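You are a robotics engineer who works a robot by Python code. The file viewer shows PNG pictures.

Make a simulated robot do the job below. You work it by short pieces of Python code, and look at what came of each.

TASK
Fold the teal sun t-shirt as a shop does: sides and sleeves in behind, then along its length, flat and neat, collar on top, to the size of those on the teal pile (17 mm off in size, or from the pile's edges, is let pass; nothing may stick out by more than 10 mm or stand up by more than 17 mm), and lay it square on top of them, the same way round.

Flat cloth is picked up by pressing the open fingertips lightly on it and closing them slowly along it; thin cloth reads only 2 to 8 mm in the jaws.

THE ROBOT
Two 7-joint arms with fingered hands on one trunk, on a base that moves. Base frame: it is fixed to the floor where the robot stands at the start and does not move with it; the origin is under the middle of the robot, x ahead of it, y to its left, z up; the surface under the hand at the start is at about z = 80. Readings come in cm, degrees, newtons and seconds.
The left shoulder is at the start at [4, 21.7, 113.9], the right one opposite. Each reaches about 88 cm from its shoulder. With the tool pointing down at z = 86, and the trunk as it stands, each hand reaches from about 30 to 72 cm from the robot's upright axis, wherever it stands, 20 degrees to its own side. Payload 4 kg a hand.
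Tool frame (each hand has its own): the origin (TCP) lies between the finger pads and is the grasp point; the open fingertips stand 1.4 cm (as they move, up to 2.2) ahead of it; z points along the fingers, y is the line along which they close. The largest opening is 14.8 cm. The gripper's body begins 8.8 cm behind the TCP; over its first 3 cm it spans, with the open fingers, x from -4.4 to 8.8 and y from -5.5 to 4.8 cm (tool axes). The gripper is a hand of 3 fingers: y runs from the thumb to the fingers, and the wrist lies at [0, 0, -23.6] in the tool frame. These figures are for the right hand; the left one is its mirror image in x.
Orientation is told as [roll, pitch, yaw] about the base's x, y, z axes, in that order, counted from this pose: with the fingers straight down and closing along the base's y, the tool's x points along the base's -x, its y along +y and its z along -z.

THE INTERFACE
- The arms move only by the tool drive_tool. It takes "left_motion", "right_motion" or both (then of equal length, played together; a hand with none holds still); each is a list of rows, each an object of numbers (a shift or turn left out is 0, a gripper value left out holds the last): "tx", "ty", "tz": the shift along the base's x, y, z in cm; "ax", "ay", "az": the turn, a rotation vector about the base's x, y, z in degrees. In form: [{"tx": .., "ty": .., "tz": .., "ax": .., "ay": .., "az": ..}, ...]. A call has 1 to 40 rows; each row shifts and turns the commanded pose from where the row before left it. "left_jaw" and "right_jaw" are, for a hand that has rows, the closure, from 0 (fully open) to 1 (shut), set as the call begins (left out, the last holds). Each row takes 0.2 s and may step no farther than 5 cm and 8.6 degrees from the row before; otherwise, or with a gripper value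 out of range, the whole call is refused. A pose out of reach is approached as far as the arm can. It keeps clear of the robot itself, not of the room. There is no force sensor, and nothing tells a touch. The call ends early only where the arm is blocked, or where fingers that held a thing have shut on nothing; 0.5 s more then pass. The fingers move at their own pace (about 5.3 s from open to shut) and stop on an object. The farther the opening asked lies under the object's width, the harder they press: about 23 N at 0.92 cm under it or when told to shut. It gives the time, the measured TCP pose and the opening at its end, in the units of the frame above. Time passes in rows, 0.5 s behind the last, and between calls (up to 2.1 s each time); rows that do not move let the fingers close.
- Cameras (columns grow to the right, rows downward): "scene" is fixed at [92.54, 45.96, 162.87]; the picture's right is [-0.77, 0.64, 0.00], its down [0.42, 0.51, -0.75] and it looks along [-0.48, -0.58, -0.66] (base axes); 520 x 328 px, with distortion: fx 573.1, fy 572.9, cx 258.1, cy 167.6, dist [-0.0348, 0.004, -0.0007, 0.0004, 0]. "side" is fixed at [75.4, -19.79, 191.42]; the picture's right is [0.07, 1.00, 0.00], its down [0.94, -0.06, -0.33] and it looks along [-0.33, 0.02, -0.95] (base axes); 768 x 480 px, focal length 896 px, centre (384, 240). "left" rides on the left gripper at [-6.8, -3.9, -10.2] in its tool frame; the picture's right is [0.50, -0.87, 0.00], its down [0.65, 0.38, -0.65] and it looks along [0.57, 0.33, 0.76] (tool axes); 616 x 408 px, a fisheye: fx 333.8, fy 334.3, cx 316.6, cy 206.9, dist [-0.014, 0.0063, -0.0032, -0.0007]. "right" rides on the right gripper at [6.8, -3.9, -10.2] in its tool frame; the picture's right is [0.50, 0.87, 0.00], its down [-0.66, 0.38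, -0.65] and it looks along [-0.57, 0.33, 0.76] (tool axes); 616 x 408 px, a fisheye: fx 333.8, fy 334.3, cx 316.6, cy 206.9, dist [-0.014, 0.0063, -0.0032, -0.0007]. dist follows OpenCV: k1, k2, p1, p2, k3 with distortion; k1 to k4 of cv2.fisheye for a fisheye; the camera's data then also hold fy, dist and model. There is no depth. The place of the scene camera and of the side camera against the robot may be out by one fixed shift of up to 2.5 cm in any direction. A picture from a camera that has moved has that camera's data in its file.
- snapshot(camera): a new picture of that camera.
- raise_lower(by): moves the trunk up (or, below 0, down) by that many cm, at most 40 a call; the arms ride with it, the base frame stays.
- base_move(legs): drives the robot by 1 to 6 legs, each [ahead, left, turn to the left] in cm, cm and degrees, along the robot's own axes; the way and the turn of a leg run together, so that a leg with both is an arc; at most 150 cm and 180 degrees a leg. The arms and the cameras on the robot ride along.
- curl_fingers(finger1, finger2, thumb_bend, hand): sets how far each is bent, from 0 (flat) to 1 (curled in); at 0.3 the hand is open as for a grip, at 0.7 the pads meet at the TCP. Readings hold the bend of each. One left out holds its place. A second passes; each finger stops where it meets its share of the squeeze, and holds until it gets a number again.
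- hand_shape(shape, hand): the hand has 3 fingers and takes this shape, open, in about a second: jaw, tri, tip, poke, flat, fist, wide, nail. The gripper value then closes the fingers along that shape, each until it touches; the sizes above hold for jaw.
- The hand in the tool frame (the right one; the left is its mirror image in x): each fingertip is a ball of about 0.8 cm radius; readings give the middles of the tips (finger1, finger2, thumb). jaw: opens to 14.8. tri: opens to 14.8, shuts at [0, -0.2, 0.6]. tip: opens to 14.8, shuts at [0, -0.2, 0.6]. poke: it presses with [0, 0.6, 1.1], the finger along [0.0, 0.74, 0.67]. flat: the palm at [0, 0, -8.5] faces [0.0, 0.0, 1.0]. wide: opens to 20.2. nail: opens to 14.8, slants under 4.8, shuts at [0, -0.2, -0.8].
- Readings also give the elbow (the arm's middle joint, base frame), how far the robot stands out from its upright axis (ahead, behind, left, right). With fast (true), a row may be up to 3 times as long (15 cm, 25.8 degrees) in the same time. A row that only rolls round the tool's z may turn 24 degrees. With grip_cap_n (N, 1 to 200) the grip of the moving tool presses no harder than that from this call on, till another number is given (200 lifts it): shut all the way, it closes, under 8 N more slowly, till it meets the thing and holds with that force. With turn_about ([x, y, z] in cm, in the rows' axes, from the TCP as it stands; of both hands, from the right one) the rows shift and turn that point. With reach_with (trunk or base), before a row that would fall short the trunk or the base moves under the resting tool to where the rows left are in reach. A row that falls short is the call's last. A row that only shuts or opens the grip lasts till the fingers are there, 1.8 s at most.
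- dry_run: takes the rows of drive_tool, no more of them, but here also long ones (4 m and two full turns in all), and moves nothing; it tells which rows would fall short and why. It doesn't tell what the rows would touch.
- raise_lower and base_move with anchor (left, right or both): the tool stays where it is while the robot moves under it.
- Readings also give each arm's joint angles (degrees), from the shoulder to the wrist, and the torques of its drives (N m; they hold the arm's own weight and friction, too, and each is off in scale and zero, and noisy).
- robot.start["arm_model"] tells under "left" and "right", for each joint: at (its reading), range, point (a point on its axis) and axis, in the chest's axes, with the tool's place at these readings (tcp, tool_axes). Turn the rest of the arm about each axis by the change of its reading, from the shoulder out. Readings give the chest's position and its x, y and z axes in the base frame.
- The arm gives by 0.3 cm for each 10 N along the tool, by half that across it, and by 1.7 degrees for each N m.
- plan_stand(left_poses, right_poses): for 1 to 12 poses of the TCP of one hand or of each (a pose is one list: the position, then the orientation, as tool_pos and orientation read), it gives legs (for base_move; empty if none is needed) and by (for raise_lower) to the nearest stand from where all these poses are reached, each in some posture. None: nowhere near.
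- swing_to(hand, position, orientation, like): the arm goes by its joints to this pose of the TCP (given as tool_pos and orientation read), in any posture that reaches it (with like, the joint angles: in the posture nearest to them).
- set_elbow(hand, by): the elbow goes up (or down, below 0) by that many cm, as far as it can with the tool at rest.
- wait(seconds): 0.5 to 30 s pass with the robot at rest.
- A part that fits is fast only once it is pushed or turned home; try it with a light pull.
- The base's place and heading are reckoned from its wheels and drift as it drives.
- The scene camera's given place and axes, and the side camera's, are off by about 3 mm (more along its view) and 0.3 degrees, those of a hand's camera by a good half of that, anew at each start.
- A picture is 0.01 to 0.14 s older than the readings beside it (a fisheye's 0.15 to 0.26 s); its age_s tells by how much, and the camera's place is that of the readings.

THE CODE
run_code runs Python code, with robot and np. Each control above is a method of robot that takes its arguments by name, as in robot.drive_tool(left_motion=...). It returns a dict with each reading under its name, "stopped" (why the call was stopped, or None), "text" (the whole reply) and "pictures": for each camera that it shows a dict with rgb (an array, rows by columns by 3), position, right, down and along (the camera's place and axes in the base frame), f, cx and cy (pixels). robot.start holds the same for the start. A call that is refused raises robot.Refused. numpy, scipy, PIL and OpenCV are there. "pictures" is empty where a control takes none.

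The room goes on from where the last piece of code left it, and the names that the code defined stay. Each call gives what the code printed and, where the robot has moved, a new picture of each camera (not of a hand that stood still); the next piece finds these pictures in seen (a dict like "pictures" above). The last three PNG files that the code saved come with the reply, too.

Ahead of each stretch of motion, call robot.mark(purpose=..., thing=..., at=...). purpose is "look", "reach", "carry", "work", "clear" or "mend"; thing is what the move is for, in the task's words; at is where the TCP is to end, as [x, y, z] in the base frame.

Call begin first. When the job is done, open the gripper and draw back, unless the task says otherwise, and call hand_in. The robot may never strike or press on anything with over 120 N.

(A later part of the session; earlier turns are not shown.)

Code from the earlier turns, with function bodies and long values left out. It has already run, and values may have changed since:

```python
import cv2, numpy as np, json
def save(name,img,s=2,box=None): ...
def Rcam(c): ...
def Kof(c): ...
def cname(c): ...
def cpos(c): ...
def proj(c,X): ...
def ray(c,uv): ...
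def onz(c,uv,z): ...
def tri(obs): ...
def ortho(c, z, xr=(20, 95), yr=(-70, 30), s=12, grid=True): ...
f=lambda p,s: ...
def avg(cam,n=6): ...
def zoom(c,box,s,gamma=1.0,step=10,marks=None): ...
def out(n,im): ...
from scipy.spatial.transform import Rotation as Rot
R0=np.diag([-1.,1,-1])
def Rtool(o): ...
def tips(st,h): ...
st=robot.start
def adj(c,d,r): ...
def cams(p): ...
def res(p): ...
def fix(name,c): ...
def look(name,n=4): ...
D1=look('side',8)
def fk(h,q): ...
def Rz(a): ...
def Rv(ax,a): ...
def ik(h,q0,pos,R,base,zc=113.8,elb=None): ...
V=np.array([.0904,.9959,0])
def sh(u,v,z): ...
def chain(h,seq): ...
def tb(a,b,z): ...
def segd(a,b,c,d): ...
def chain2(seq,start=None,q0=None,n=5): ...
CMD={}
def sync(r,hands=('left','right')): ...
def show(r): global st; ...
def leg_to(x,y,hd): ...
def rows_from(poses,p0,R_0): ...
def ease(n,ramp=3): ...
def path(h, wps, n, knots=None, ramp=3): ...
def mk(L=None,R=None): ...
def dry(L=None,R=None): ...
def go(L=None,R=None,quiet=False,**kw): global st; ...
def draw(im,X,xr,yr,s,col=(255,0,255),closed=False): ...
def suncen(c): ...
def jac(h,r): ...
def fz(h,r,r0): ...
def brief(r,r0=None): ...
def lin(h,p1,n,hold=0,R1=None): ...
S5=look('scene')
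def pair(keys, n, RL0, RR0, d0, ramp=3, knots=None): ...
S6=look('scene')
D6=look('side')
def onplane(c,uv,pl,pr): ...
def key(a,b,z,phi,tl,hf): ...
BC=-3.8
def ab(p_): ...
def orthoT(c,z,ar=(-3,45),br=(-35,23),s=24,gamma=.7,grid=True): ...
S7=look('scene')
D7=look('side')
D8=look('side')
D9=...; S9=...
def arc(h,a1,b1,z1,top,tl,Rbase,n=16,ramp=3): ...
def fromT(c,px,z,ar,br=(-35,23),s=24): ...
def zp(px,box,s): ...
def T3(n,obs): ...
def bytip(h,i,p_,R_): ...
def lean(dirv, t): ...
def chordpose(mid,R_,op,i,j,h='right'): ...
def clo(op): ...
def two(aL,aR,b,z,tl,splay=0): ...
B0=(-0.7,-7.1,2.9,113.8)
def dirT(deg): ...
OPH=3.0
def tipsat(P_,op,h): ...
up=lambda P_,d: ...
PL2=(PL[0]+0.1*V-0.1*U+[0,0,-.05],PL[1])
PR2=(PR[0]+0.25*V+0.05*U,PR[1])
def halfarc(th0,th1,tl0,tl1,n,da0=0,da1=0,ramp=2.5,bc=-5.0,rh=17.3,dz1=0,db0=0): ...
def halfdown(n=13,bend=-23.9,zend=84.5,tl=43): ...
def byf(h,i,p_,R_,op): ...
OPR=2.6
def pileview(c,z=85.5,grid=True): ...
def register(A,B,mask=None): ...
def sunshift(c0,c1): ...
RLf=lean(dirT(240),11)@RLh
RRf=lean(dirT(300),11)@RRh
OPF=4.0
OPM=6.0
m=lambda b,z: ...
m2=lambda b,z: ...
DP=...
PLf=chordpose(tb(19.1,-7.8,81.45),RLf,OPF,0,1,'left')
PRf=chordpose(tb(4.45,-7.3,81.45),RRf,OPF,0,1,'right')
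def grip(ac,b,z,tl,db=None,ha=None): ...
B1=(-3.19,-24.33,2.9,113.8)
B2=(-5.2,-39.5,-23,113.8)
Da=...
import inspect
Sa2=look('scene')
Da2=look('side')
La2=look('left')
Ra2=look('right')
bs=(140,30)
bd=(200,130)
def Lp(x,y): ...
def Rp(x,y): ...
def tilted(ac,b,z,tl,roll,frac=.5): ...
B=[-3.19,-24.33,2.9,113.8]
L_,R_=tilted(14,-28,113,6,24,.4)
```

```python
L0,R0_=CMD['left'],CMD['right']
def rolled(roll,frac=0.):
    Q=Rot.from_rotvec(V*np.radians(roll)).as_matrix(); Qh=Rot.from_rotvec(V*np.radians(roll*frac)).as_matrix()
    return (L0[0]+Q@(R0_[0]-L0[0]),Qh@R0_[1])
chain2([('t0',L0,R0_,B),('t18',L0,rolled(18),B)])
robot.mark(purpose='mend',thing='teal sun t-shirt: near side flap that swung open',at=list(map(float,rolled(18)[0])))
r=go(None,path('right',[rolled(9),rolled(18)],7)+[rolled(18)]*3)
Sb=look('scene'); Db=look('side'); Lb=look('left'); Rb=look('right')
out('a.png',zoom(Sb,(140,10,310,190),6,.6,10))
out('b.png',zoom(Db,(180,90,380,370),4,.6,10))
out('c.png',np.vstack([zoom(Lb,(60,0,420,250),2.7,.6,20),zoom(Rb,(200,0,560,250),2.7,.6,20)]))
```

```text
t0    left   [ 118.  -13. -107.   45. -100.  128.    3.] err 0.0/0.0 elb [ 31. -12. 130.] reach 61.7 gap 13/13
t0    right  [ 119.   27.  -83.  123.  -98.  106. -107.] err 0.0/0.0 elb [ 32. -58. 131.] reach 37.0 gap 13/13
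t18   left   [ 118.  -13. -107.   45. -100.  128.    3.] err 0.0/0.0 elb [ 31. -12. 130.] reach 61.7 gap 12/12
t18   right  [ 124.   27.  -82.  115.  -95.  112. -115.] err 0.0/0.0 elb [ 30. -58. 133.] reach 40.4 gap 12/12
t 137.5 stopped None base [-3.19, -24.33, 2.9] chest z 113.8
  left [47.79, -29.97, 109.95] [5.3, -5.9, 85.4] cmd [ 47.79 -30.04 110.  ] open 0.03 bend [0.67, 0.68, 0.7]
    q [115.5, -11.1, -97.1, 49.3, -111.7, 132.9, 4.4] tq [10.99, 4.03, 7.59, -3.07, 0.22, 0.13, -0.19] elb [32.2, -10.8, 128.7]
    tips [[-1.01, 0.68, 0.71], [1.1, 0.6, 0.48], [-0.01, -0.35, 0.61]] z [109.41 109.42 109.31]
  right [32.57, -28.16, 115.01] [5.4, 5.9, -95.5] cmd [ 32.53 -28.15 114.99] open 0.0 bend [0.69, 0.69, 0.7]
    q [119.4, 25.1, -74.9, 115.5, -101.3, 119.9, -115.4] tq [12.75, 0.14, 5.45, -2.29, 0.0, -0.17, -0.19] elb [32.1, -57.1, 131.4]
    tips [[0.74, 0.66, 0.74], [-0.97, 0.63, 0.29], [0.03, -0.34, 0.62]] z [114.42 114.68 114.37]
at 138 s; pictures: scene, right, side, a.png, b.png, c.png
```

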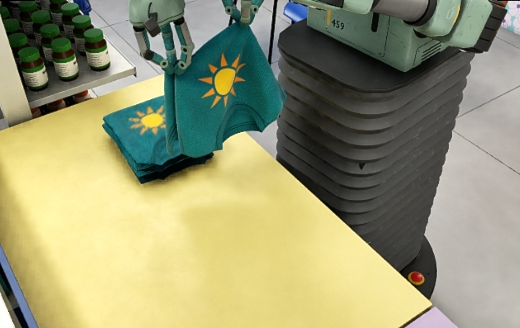

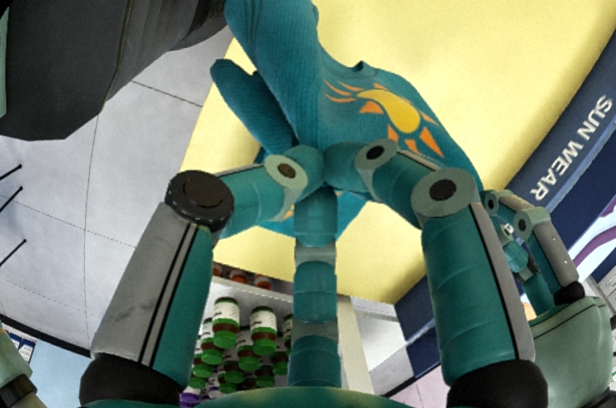

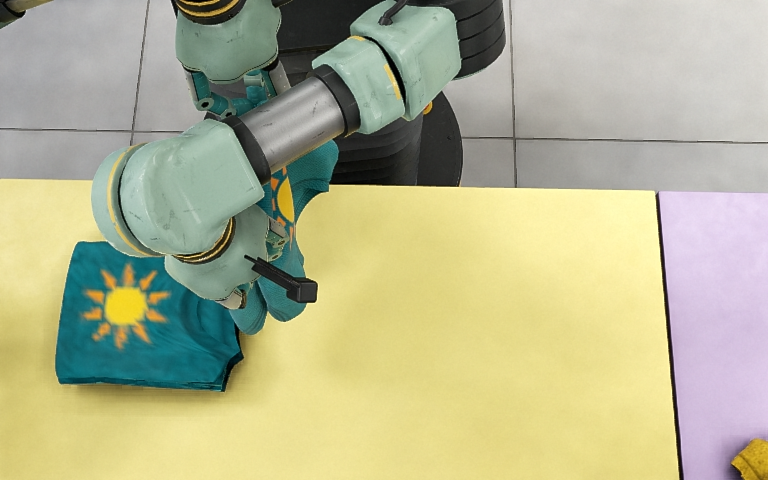

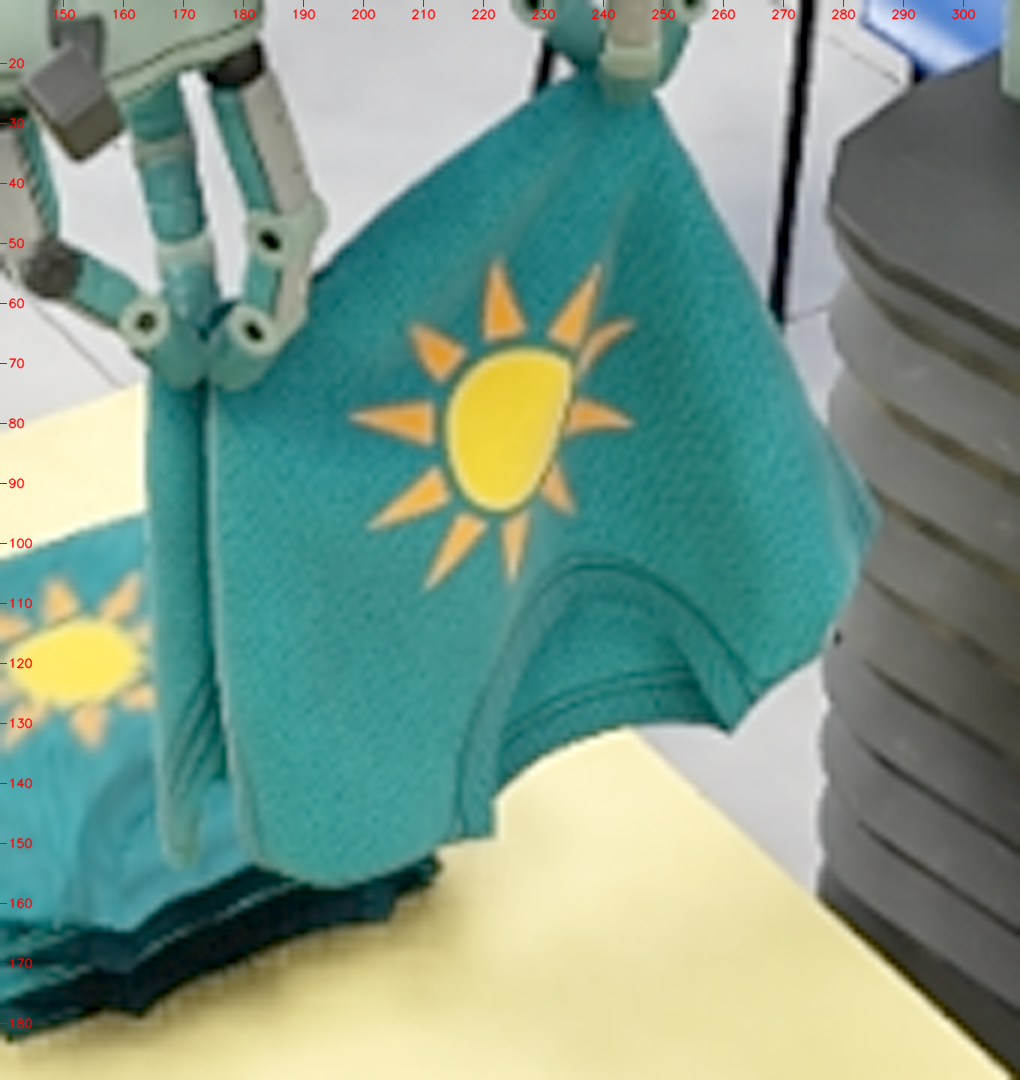

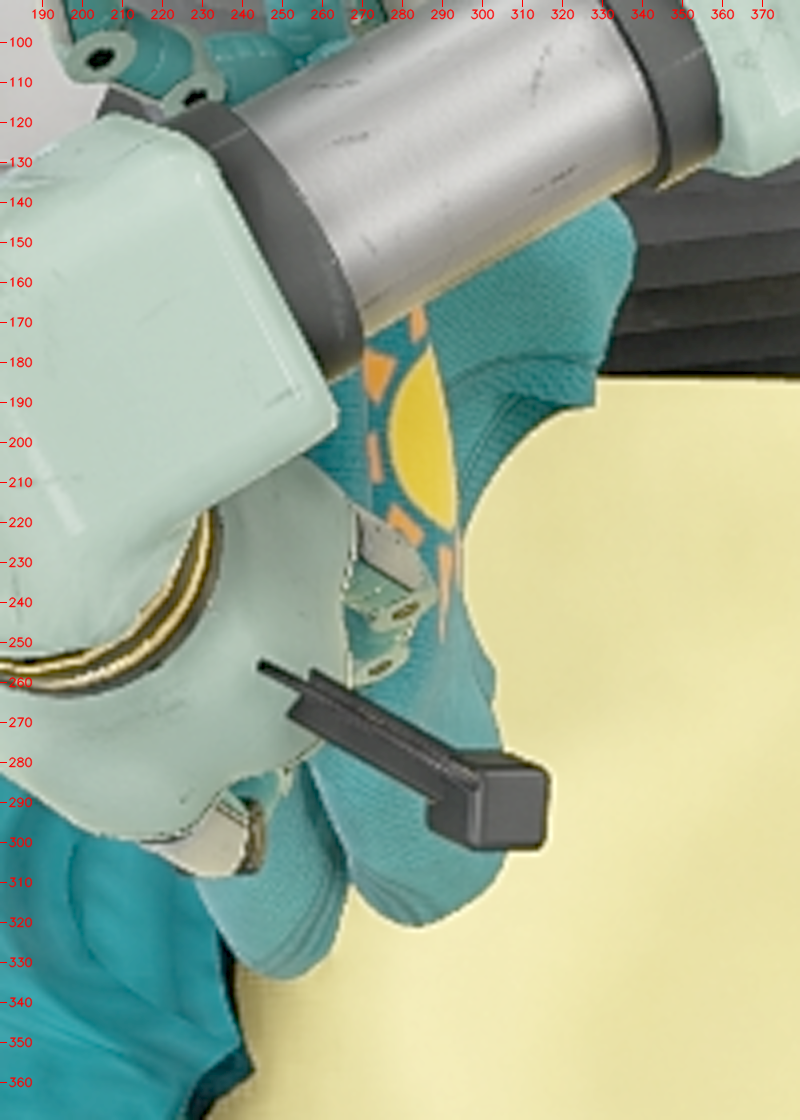

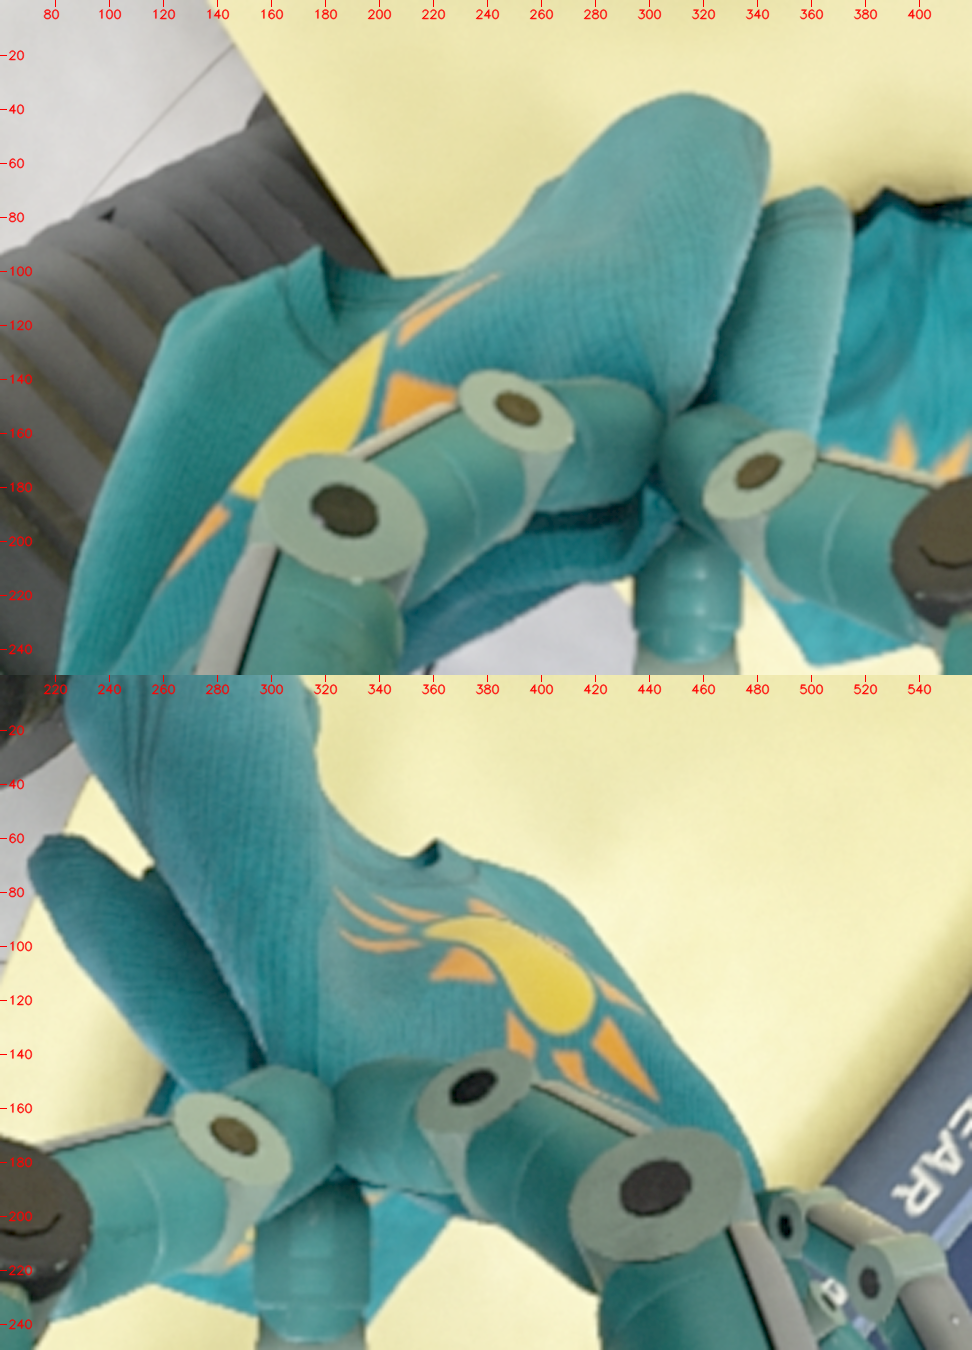

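```python
for uv in [(657,192),(680,478),(735,470),(755,440)]: print(uv,ab(onz(Db,uv,80)))
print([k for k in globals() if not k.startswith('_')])
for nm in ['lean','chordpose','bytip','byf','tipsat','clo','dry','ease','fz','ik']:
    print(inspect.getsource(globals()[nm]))
print(Rot.from_matrix(RLf@R0.T).as_euler('xyz',degrees=True),Rot.from_matrix(RRf@R0.T).as_euler('xyz',degrees=True))
out('a.png',orthoT(D1,80,(-3,50),(-60,35),12))
```

```text
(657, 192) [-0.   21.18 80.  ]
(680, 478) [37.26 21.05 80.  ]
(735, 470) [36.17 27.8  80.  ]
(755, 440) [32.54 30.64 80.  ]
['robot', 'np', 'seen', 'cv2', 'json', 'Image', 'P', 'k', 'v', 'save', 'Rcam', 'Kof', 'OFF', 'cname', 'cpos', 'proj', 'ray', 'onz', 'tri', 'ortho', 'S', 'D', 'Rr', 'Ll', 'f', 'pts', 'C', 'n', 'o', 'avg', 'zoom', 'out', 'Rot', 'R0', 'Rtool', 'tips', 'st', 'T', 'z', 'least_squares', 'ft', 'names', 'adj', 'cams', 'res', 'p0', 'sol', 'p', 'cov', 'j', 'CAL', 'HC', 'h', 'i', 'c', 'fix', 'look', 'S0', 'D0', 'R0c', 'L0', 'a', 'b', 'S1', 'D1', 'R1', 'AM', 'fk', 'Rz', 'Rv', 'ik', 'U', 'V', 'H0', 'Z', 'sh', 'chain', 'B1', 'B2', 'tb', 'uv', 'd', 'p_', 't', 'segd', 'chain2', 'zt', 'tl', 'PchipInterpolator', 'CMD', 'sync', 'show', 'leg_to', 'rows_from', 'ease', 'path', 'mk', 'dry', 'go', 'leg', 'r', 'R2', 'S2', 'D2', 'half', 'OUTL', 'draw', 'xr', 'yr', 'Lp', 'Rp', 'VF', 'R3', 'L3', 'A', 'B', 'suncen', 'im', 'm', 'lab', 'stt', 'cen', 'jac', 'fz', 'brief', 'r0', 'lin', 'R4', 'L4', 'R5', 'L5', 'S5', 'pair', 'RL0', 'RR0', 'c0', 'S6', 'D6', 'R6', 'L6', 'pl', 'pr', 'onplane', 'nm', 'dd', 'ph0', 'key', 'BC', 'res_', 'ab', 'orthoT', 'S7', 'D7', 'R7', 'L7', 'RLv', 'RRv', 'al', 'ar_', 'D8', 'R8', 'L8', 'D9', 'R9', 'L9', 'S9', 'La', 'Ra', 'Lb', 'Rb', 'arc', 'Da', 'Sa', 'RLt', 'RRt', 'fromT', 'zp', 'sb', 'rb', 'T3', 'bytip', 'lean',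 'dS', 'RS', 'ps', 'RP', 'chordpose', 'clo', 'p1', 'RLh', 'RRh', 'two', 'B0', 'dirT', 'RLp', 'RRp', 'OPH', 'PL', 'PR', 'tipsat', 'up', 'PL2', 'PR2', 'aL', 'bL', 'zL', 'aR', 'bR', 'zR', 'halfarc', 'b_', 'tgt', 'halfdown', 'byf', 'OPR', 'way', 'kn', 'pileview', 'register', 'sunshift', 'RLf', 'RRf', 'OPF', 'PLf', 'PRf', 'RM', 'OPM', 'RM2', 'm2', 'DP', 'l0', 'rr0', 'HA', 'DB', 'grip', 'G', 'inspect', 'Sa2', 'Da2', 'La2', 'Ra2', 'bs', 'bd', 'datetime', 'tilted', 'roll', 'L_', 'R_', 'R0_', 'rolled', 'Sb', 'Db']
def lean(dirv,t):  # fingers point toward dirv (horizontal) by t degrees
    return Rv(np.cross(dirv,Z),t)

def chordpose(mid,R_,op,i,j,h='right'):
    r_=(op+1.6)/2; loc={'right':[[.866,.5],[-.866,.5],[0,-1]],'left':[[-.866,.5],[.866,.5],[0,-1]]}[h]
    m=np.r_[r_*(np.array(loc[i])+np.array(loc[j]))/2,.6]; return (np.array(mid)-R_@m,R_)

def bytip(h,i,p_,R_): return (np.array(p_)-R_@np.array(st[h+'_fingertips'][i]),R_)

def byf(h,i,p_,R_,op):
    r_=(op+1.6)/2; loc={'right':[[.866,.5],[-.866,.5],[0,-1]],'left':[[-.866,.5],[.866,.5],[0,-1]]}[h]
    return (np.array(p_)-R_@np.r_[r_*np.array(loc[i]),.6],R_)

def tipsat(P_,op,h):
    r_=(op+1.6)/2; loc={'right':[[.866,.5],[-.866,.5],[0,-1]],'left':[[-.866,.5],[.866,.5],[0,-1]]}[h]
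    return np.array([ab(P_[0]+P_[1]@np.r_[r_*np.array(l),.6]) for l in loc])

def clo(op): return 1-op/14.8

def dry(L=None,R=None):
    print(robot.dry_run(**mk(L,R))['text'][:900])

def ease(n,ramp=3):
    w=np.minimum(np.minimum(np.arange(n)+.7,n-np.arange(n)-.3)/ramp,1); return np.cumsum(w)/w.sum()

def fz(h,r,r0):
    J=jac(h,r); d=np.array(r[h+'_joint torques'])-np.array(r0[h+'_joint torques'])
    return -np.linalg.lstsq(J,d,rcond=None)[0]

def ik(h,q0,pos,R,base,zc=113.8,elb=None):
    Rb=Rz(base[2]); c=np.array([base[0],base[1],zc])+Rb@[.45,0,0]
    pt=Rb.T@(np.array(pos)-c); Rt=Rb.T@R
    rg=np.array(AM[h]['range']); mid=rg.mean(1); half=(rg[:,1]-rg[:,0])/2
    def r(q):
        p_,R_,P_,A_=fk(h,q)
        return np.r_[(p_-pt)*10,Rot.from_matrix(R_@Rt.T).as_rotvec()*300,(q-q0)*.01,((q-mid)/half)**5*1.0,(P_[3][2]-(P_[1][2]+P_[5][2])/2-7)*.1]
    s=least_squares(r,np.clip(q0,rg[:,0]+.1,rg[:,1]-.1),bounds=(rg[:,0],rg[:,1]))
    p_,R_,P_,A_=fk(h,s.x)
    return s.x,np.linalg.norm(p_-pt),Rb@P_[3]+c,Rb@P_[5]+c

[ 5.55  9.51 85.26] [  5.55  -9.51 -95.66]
at 138 s; pictures: a.png
```

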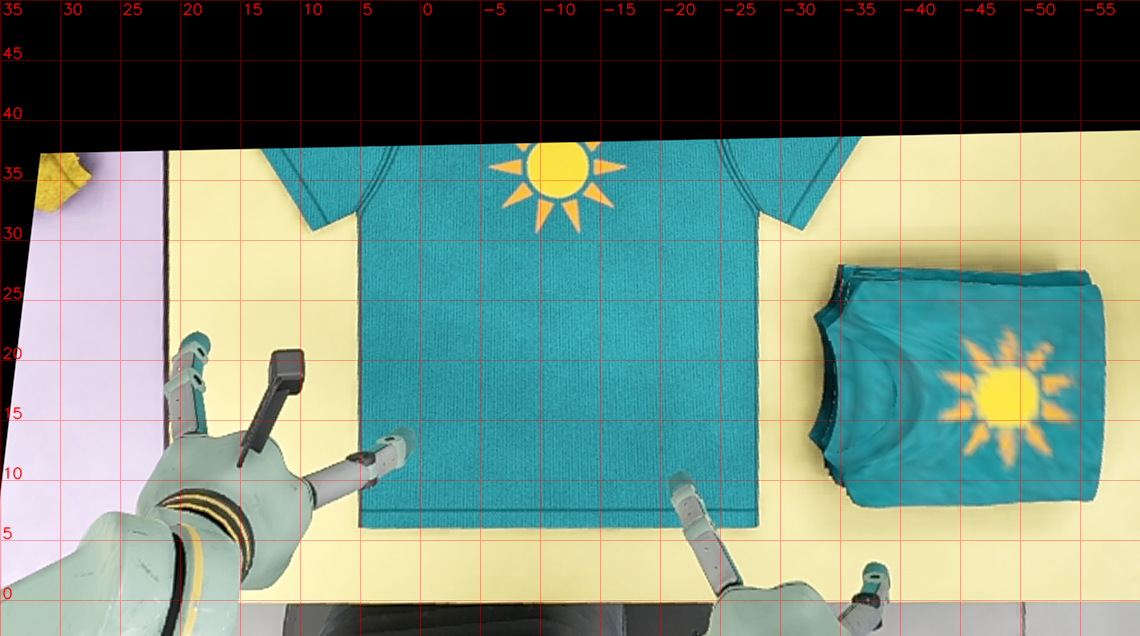

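```python
ims=[orthoT(c,80.3,(-3,38),(-40,30),10) for c in (D6,D7,D8,D9,DP,Da)]
out('a.png',np.vstack([np.hstack(ims[0:2]),np.hstack(ims[2:4]),np.hstack(ims[4:6])]))
ims=[c['rgb'] for c in (S5,S6,S7,S9)]
out('b.png',np.vstack([np.hstack(ims[0:2]),np.hstack(ims[2:4])]))
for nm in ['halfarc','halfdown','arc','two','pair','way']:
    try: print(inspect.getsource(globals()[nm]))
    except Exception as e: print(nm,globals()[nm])
print(OPH,OPF,OPR,OPM,B0,B1,B2,BC)
for nm in ['PL','PR','PL2','PR2','PLf','PRf']:
    P_=globals()[nm]; print(nm,ab(P_[0]),Rot.from_matrix(P_[1]@R0.T).as_euler('xyz',degrees=True))
print(tipsat(PLf,OPF,'left'),tipsat(PRf,OPF,'right'))
print(tipsat(PL2,OPH,'left'),tipsat(PR2,OPH,'right'))
```

```text
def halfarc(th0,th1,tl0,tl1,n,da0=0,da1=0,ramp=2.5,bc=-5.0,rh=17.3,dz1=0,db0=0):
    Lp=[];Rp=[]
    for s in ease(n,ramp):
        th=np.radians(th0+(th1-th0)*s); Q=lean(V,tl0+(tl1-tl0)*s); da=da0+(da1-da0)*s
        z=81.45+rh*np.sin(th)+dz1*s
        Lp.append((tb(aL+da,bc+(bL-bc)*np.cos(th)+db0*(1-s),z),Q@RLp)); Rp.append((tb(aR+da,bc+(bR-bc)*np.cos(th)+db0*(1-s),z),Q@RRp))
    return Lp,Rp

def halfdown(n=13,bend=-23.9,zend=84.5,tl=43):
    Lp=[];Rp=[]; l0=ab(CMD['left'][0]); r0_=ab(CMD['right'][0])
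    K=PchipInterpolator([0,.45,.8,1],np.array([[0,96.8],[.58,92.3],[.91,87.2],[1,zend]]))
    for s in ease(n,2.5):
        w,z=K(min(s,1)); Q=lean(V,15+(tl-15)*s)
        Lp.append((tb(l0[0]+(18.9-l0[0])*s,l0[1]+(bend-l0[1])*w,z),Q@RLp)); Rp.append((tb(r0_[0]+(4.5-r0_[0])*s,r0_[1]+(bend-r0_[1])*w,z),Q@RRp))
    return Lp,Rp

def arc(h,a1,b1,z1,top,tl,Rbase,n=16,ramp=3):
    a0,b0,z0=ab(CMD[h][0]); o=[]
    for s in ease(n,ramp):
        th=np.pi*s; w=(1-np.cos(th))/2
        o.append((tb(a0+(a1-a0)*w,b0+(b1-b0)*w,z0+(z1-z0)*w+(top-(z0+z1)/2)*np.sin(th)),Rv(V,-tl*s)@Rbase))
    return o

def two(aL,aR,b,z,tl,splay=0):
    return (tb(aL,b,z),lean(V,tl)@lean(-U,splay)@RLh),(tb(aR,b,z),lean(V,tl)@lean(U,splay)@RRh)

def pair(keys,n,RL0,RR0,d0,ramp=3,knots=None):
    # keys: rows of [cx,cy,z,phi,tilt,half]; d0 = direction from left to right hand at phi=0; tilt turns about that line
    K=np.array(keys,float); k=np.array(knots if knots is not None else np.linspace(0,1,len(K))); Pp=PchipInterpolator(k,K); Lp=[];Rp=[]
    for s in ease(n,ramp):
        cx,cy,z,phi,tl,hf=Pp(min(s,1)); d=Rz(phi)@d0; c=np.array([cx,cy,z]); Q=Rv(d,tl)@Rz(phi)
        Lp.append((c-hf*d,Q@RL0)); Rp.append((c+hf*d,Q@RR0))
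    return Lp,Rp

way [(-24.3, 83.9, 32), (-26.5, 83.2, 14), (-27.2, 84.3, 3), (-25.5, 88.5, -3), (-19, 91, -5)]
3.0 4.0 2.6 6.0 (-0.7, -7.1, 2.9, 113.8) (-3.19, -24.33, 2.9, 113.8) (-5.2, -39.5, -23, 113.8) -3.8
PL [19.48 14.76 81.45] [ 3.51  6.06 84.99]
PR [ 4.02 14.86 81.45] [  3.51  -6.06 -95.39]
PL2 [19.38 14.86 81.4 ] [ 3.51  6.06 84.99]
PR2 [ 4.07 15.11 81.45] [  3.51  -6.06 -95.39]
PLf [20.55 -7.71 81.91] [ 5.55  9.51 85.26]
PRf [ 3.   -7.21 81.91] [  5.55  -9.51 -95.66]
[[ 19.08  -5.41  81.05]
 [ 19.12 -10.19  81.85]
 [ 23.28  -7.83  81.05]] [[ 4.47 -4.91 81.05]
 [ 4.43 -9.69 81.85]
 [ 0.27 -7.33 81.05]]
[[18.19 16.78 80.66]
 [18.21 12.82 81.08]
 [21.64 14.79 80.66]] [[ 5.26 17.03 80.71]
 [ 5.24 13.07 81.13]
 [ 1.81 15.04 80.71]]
at 138 s; pictures: a.png, b.png
```

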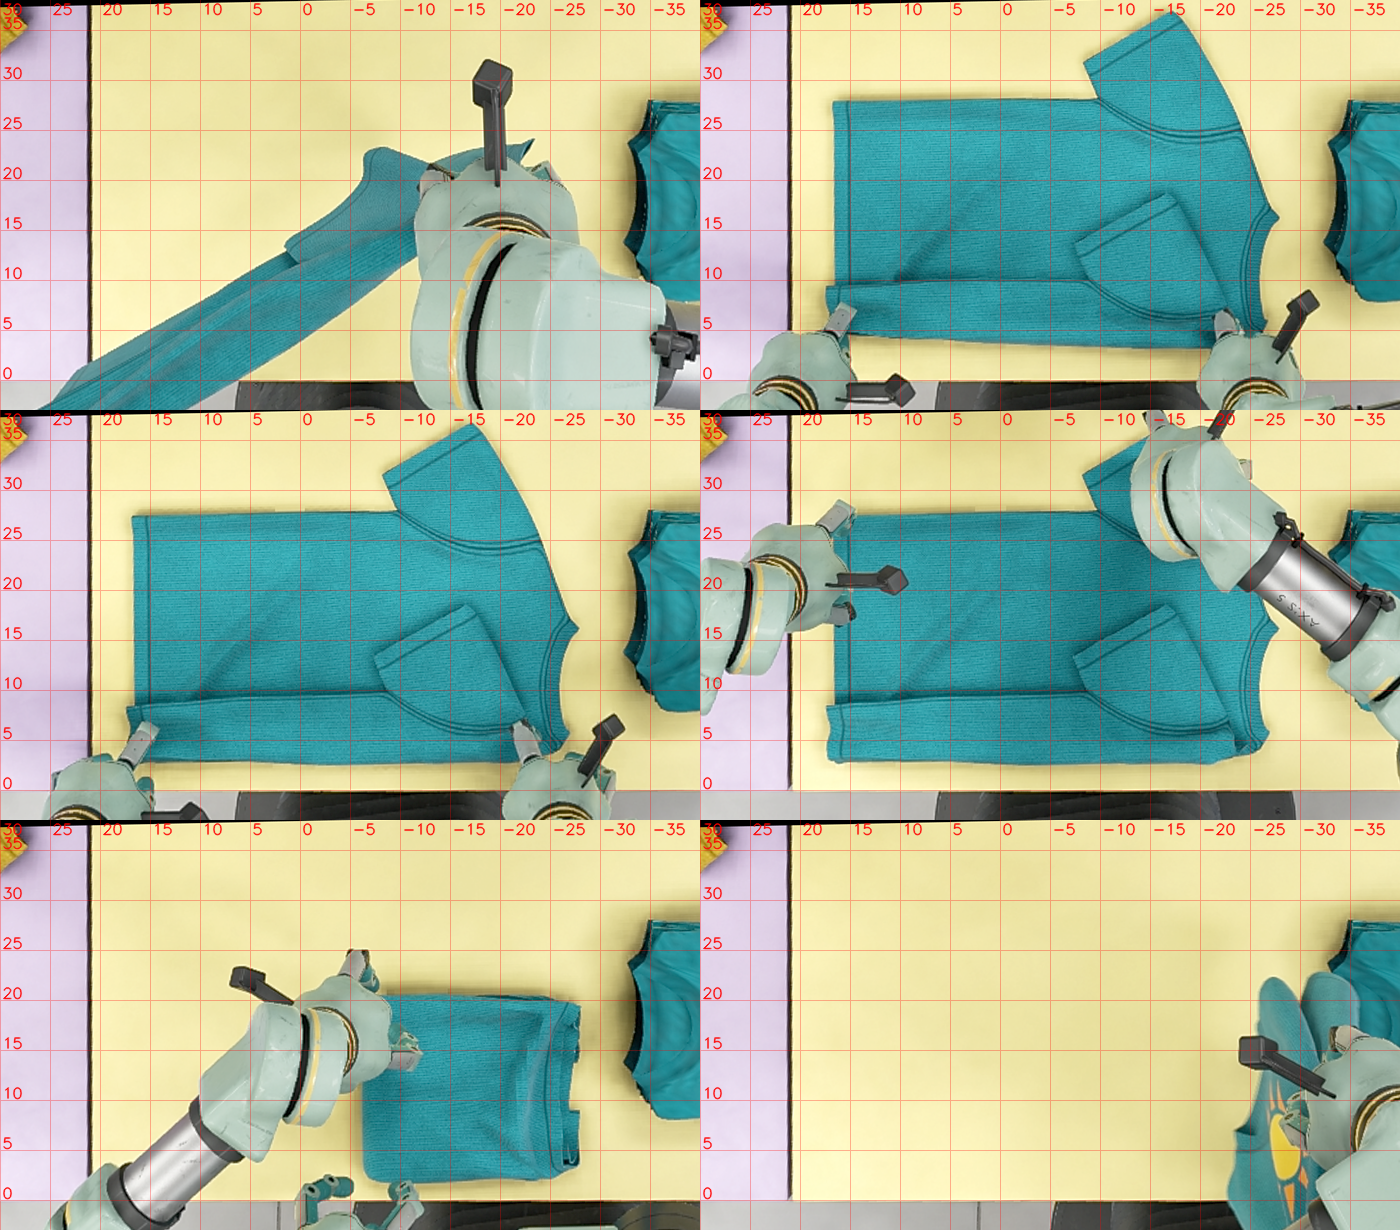

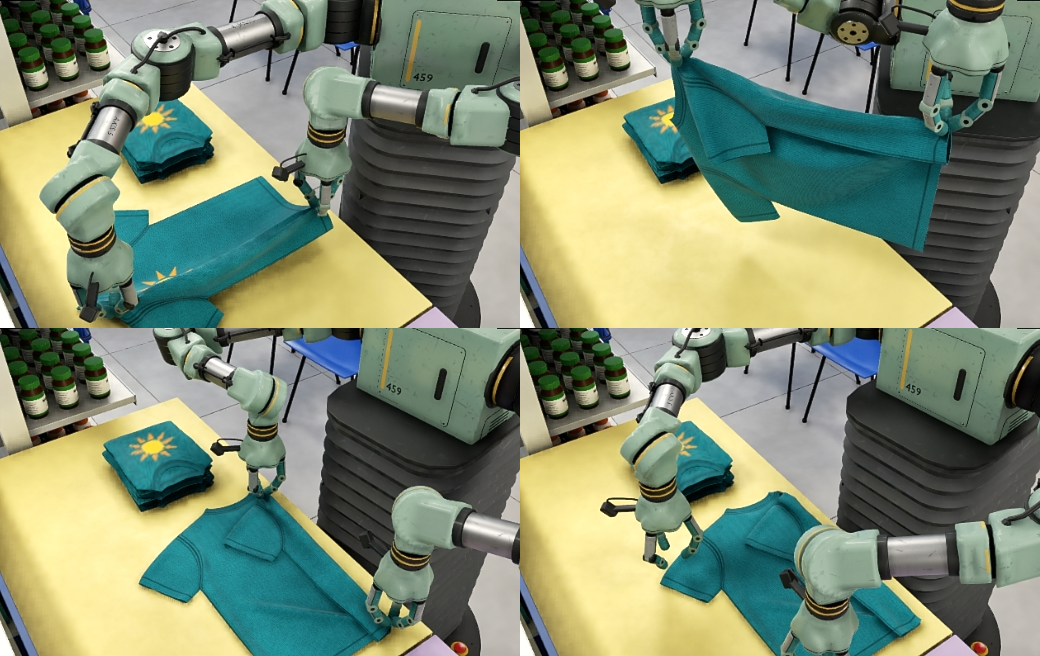

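```python
keys=[(13,-27.3,106,2),(12.6,-24.5,101.6,-4),(12.3,-16,99,-12),(12,-8,93.5,-18),(11.8,-3.5,87,-18),(11.8,-2.3,82.6,-12)]
chain2([(f'k{i}',*grip(*k_),B1) for i,k_ in enumerate(keys)])
G=[grip(*k_) for k_ in keys]
kn=[0,.2,.33,.53,.73,.9,1]
Lp_=path('left',[g[0] for g in G],26,kn); Rp_=path('right',[g[1] for g in G],26,kn)
print([round(float(np.linalg.norm(l[0]-r_[0])),2) for l,r_ in zip(Lp_,Rp_)])
dry(Lp_,Rp_)
```

```text
k0    left   [ 114.   -7. -104.   56.  -96.  117.   14.] err 0.0/0.0 elb [ 33.  -8. 128.] reach 59.6 gap 15/13
k0    right  [ 115.   23.  -86.  124. -103.  107. -104.] err 0.0/0.0 elb [ 34. -56. 129.] reach 36.4 gap 15/13
k1    left   [ 110.    2. -104.   70.  -92.  103.   23.] err 0.0/0.0 elb [ 34.  -2. 126.] reach 56.4 gap 16/15
k1    right  [ 111.   14.  -90.  121. -109.  110. -101.] err 0.0/0.0 elb [ 36. -50. 127.] reach 37.7 gap 16/15
k2    left   [ 108.   18. -106.   81.  -87.   93.   21.] err 0.0/0.0 elb [ 33.   8. 124.] reach 52.9 gap 14/14
k2    right  [ 109.   -4.  -94.  102. -111.  115. -106.] err 0.0/0.0 elb [ 36. -38. 126.] reach 45.7 gap 14/14
k3    left   [ 104.   30. -111.   85.  -83.   84.   13.] err 0.0/0.0 elb [ 31.  15. 121.] reach 51.8 gap 12/12
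k3    right  [ 103.  -21. -101.   79. -115.  118. -115.] err 0.0/0.0 elb [ 33. -28. 121.] reach 53.8 gap 12/12
k4    left   [  98.   34. -114.   83.  -84.   79.    8.] err 0.0/0.0 elb [ 30.  18. 117.] reach 52.3 gap 13/12
k4    right  [  82.  -23.  -90.   74. -150.  136. -127.] err 1.9/1.9 elb [ 33. -27. 110.] reach 55.4 gap 13/12
k5    left   [  95.   32. -115.   82.  -90.   78.   12.] err 0.0/0.0 elb [ 31.  16. 115.] reach 52.6 gap 13/13
k5    right  [  75.  -23.  -90.   73. -153.  129. -123.] err 1.1/1.7 elb [ 32. -27. 106.] reach 55.7 gap 13/13
[16.1, 16.0, 15.96, 16.0, 16.08, 16.16, 16.19, 16.18, 16.16, 16.16, 16.16, 16.16, 16.16, 16.16, 16.16, 16.16, 16.16, 16.16, 16.16, 16.16, 16.16, 16.16, 16.16, 16.16, 16.16, 16.16]
right hand would fall short: row 20, 21, 22 (row 20: joint 2 at its end (1 is at the shoulder); short by 0.7 cm and 0.0 degrees; no clear posture reaches the last pose from here; it does with the base 7.1 cm ahead and 7.1 to the left; it does with the tool turned by [12.0, 10.0, -1.0] degrees about the base axes; with reach_with the robot looks for a place from which the rows are in reach)
left fingertips at the last pose, as now bent (base frame): [[48.2, -3.3, 81.8], [48.1, -5.4, 82.4], [49.1, -4.4, 82.0]]
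right fingertips at the last pose, as now bent (base frame): [[33.7, -1.8, 81.8], [33.4, -3.4, 82.6], [32.6, -2.5, 82.0]]
at 138 s; pictures: scene, side
```

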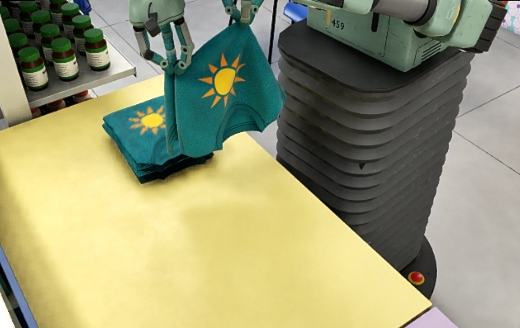

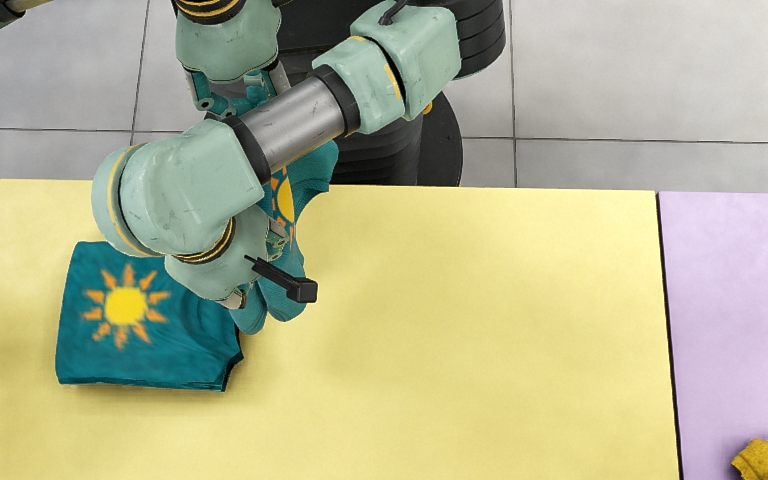

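```python
keys=[(13,-27.3,106,3),(12.6,-24.5,101.6,0),(12.3,-16,99,-5),(12,-8.3,93.5,-5),(11.8,-4.2,87,-2),(11.8,-3.0,82.6,0)]
G=[grip(*k_) for k_ in keys]
Lp_=path('left',[g[0] for g in G],26,kn); Rp_=path('right',[g[1] for g in G],26,kn)
t_=robot.dry_run(**mk(Lp_,Rp_))['text']; print(t_[:500])
if t_.startswith('every row'):
    robot.mark(purpose='mend',thing='teal sun t-shirt: lay it back on the table to reseat the side flaps',at=list(map(float,G[-1][1][0])))
    r=go(Lp_,Rp_)
    Sc=look('scene'); Dc=look('side'); Lc=look('left'); Rc=look('right')
    out('a.png',zoom(Sc,(160,110,360,290),5,.6,10))
    out('b.png',orthoT(Dc,80.5,(-5,30),(-36,10),26))
    out('c.png',np.vstack([zoom(Lc,(0,0,616,408),1.6,.6,20),zoom(Rc,(0,0,616,408),1.6,.6,20)]))
```

```text
every row is in reach
left fingertips at the last pose, as now bent (base frame): [[48.1, -3.9, 82.0], [48.1, -6.0, 82.2], [49.0, -5.0, 82.0]]
right fingertips at the last pose, as now bent (base frame): [[33.6, -2.3, 82.0], [33.3, -4.1, 82.4], [32.6, -3.0, 82.0]]
t 144.1 stopped None base [-3.19, -24.33, 2.9] chest z 113.85
  left [48.82, -5.04, 82.67] [5.5, 0.2, 85.4] cmd [48.85 -5.03 82.6 ] open 0.03 bend [0.67, 0.68, 0.7]
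    q [82.7, 30.3, -91.7, 86.0, -125.6, 106.1, 14.6] tq [11.34, -0.45, 10.56, 0.1, 0.34, 0.04, -0.23] elb [31.6, 15.0, 109.6]
    tips [[-1.01, 0.68, 0.71], [1.1, 0.6, 0.48], [-0.01, -0.35, 0.61]] z [82.02 82.25 82.03]
  right [32.8, -3.07, 82.58] [5.4, 0.0, -95.7] cmd [32.81 -3.08 82.6 ] open 0.0 bend [0.7, 0.69, 0.7]
    q [86.4, -17.7, -100.7, 85.3, -128.3, 98.8, -97.2] tq [14.28, -0.09, 6.19, 0.69, 0.09, 0.06, -0.21] elb [35.0, -30.1, 111.2]
    tips [[0.63, 0.78, 0.72], [-0.97, 0.65, 0.47], [0.03, -0.37, 0.59]] z [81.94 82.17 81.96]
at 144 s; pictures: scene, right, left, side, a.png, b.png, c.png
```

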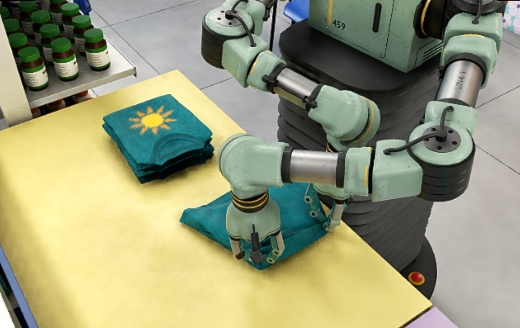

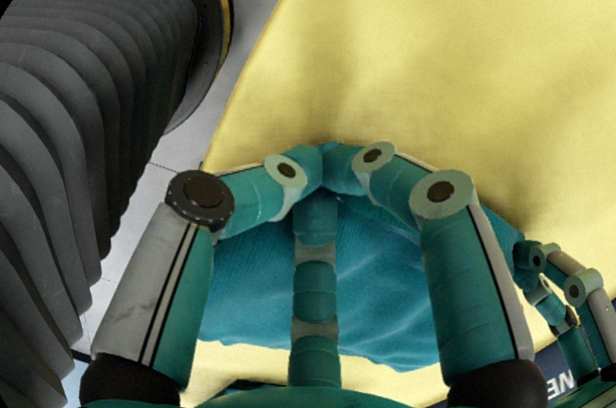

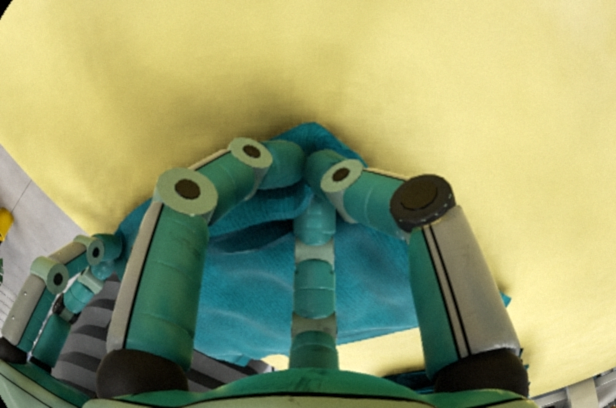

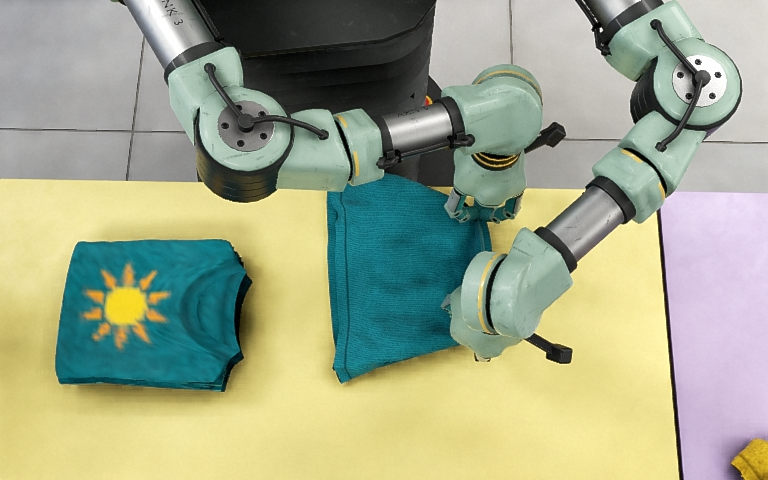

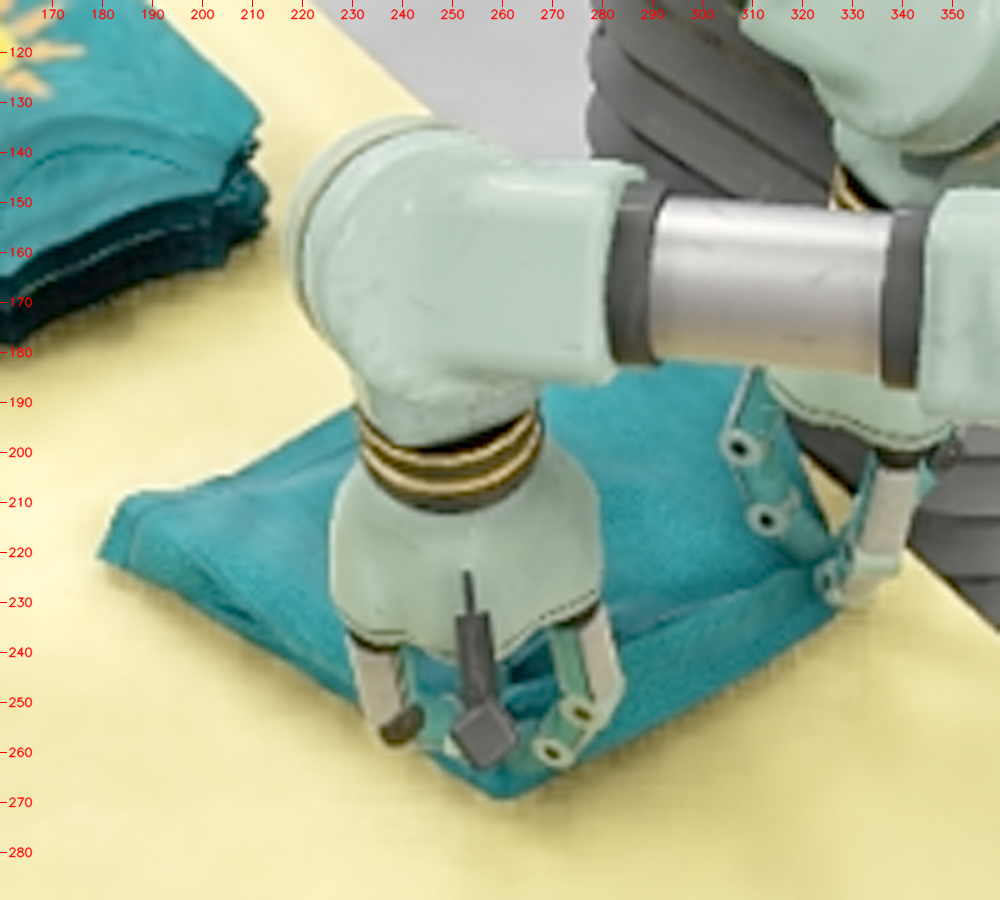

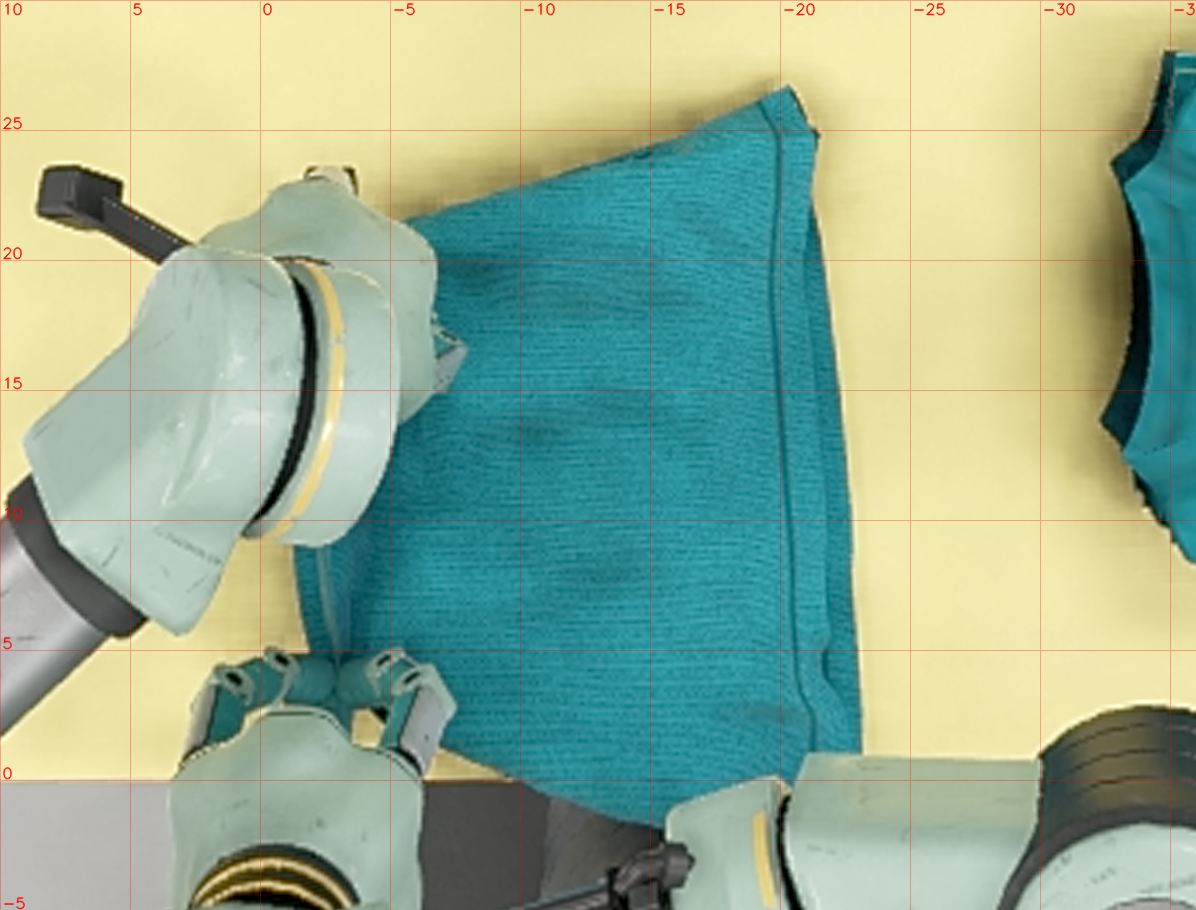

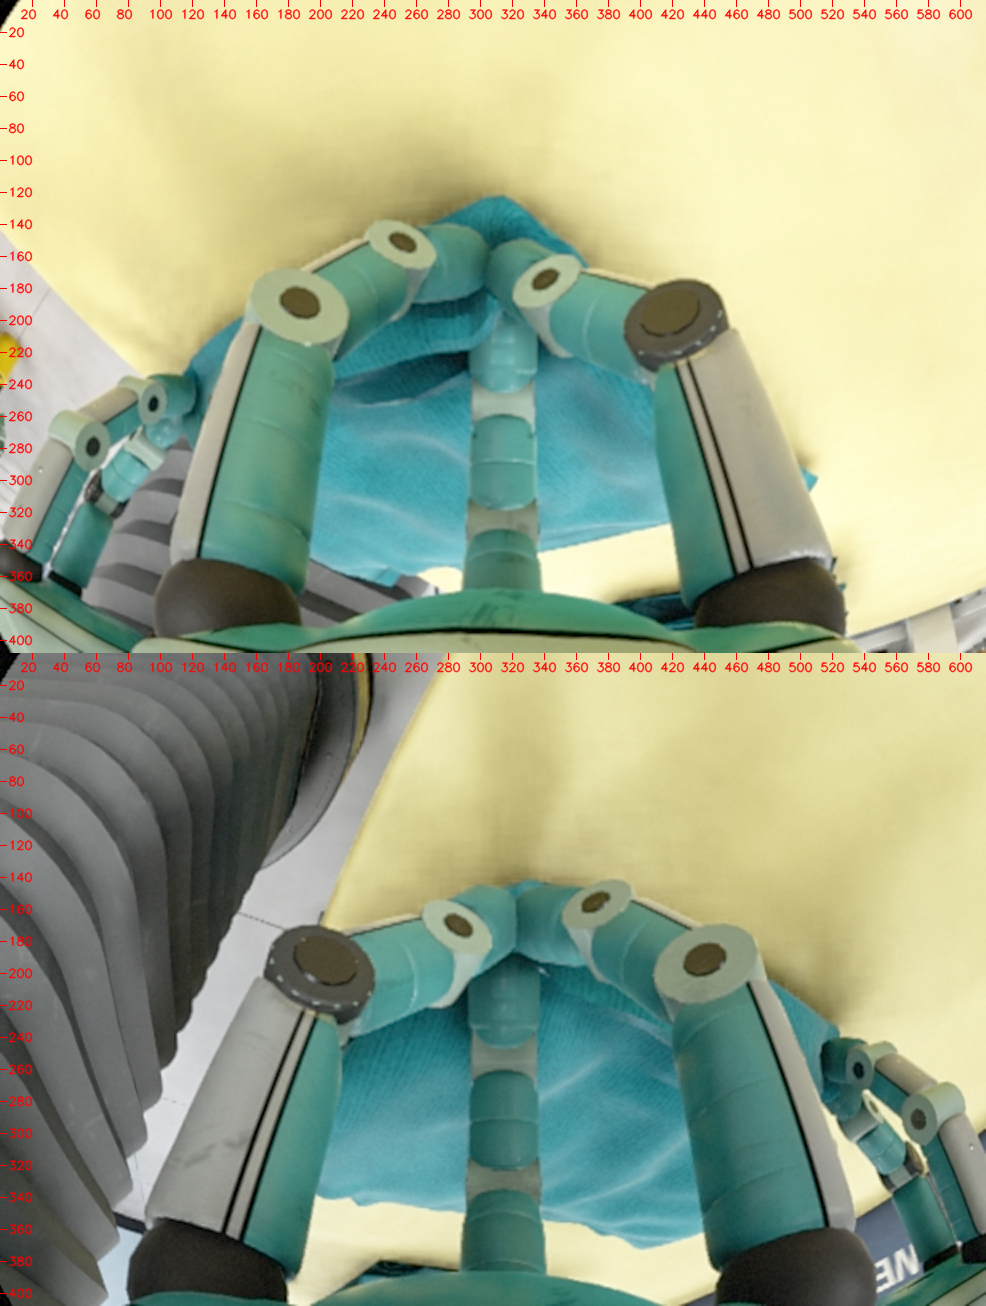

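```python
G1=grip(18.8,-3.0,82.4,0)
Lp_=path('left',[G1[0]],9); Rp_=path('right',[G1[1]],9)
t_=robot.dry_run(**mk(Lp_,Rp_))['text']; print(t_[:500])
if t_.startswith('every row'):
    robot.mark(purpose='mend',thing='teal sun t-shirt: slide it fully onto the table',at=list(map(float,G1[1][0])))
    r=go(Lp_,Rp_)
    Sc=look('scene'); Dc=look('side'); Lc=look('left'); Rc=look('right')
    out('a.png',zoom(Sc,(130,130,340,310),5,.6,10))
    out('b.png',orthoT(Dc,80.5,(-3,38),(-36,10),24))
```

```text
every row is in reach
left fingertips at the last pose, as now bent (base frame): [[55.1, -4.5, 81.8], [55.0, -6.7, 82.0], [56.0, -5.6, 81.8]]
right fingertips at the last pose, as now bent (base frame): [[40.6, -3.2, 81.9], [40.3, -4.8, 82.1], [39.4, -3.7, 81.8]]
t 146.2 stopped None base [-3.19, -24.33, 2.9] chest z 113.85
  left [55.75, -5.58, 82.47] [5.5, 0.0, 85.4] cmd [55.82 -5.67 82.4 ] open 0.03 bend [0.67, 0.68, 0.7]
    q [84.1, 20.3, -93.5, 62.2, -122.6, 105.1, 1.2] tq [12.6, -0.51, 8.88, -0.61, 0.13, -0.11, -0.18] elb [34.3, 9.1, 110.1]
    tips [[-1.01, 0.68, 0.71], [1.1, 0.6, 0.48], [-0.01, -0.35, 0.61]] z [81.83 82.05 81.83]
  right [39.77, -3.68, 82.41] [5.4, -0.1, -95.7] cmd [39.78 -3.71 82.4 ] open 0.0 bend [0.7, 0.69, 0.7]
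    q [87.0, -16.2, -101.7, 73.4, -124.1, 95.4, -109.2] tq [15.24, -0.9, 5.42, 0.11, 0.05, -0.11, -0.28] elb [35.4, -31.0, 111.6]
    tips [[0.63, 0.78, 0.72], [-0.97, 0.65, 0.47], [0.03, -0.37, 0.59]] z [81.77 82.   81.79]
at 146 s; pictures: scene, right, left, side, a.png, b.png
```

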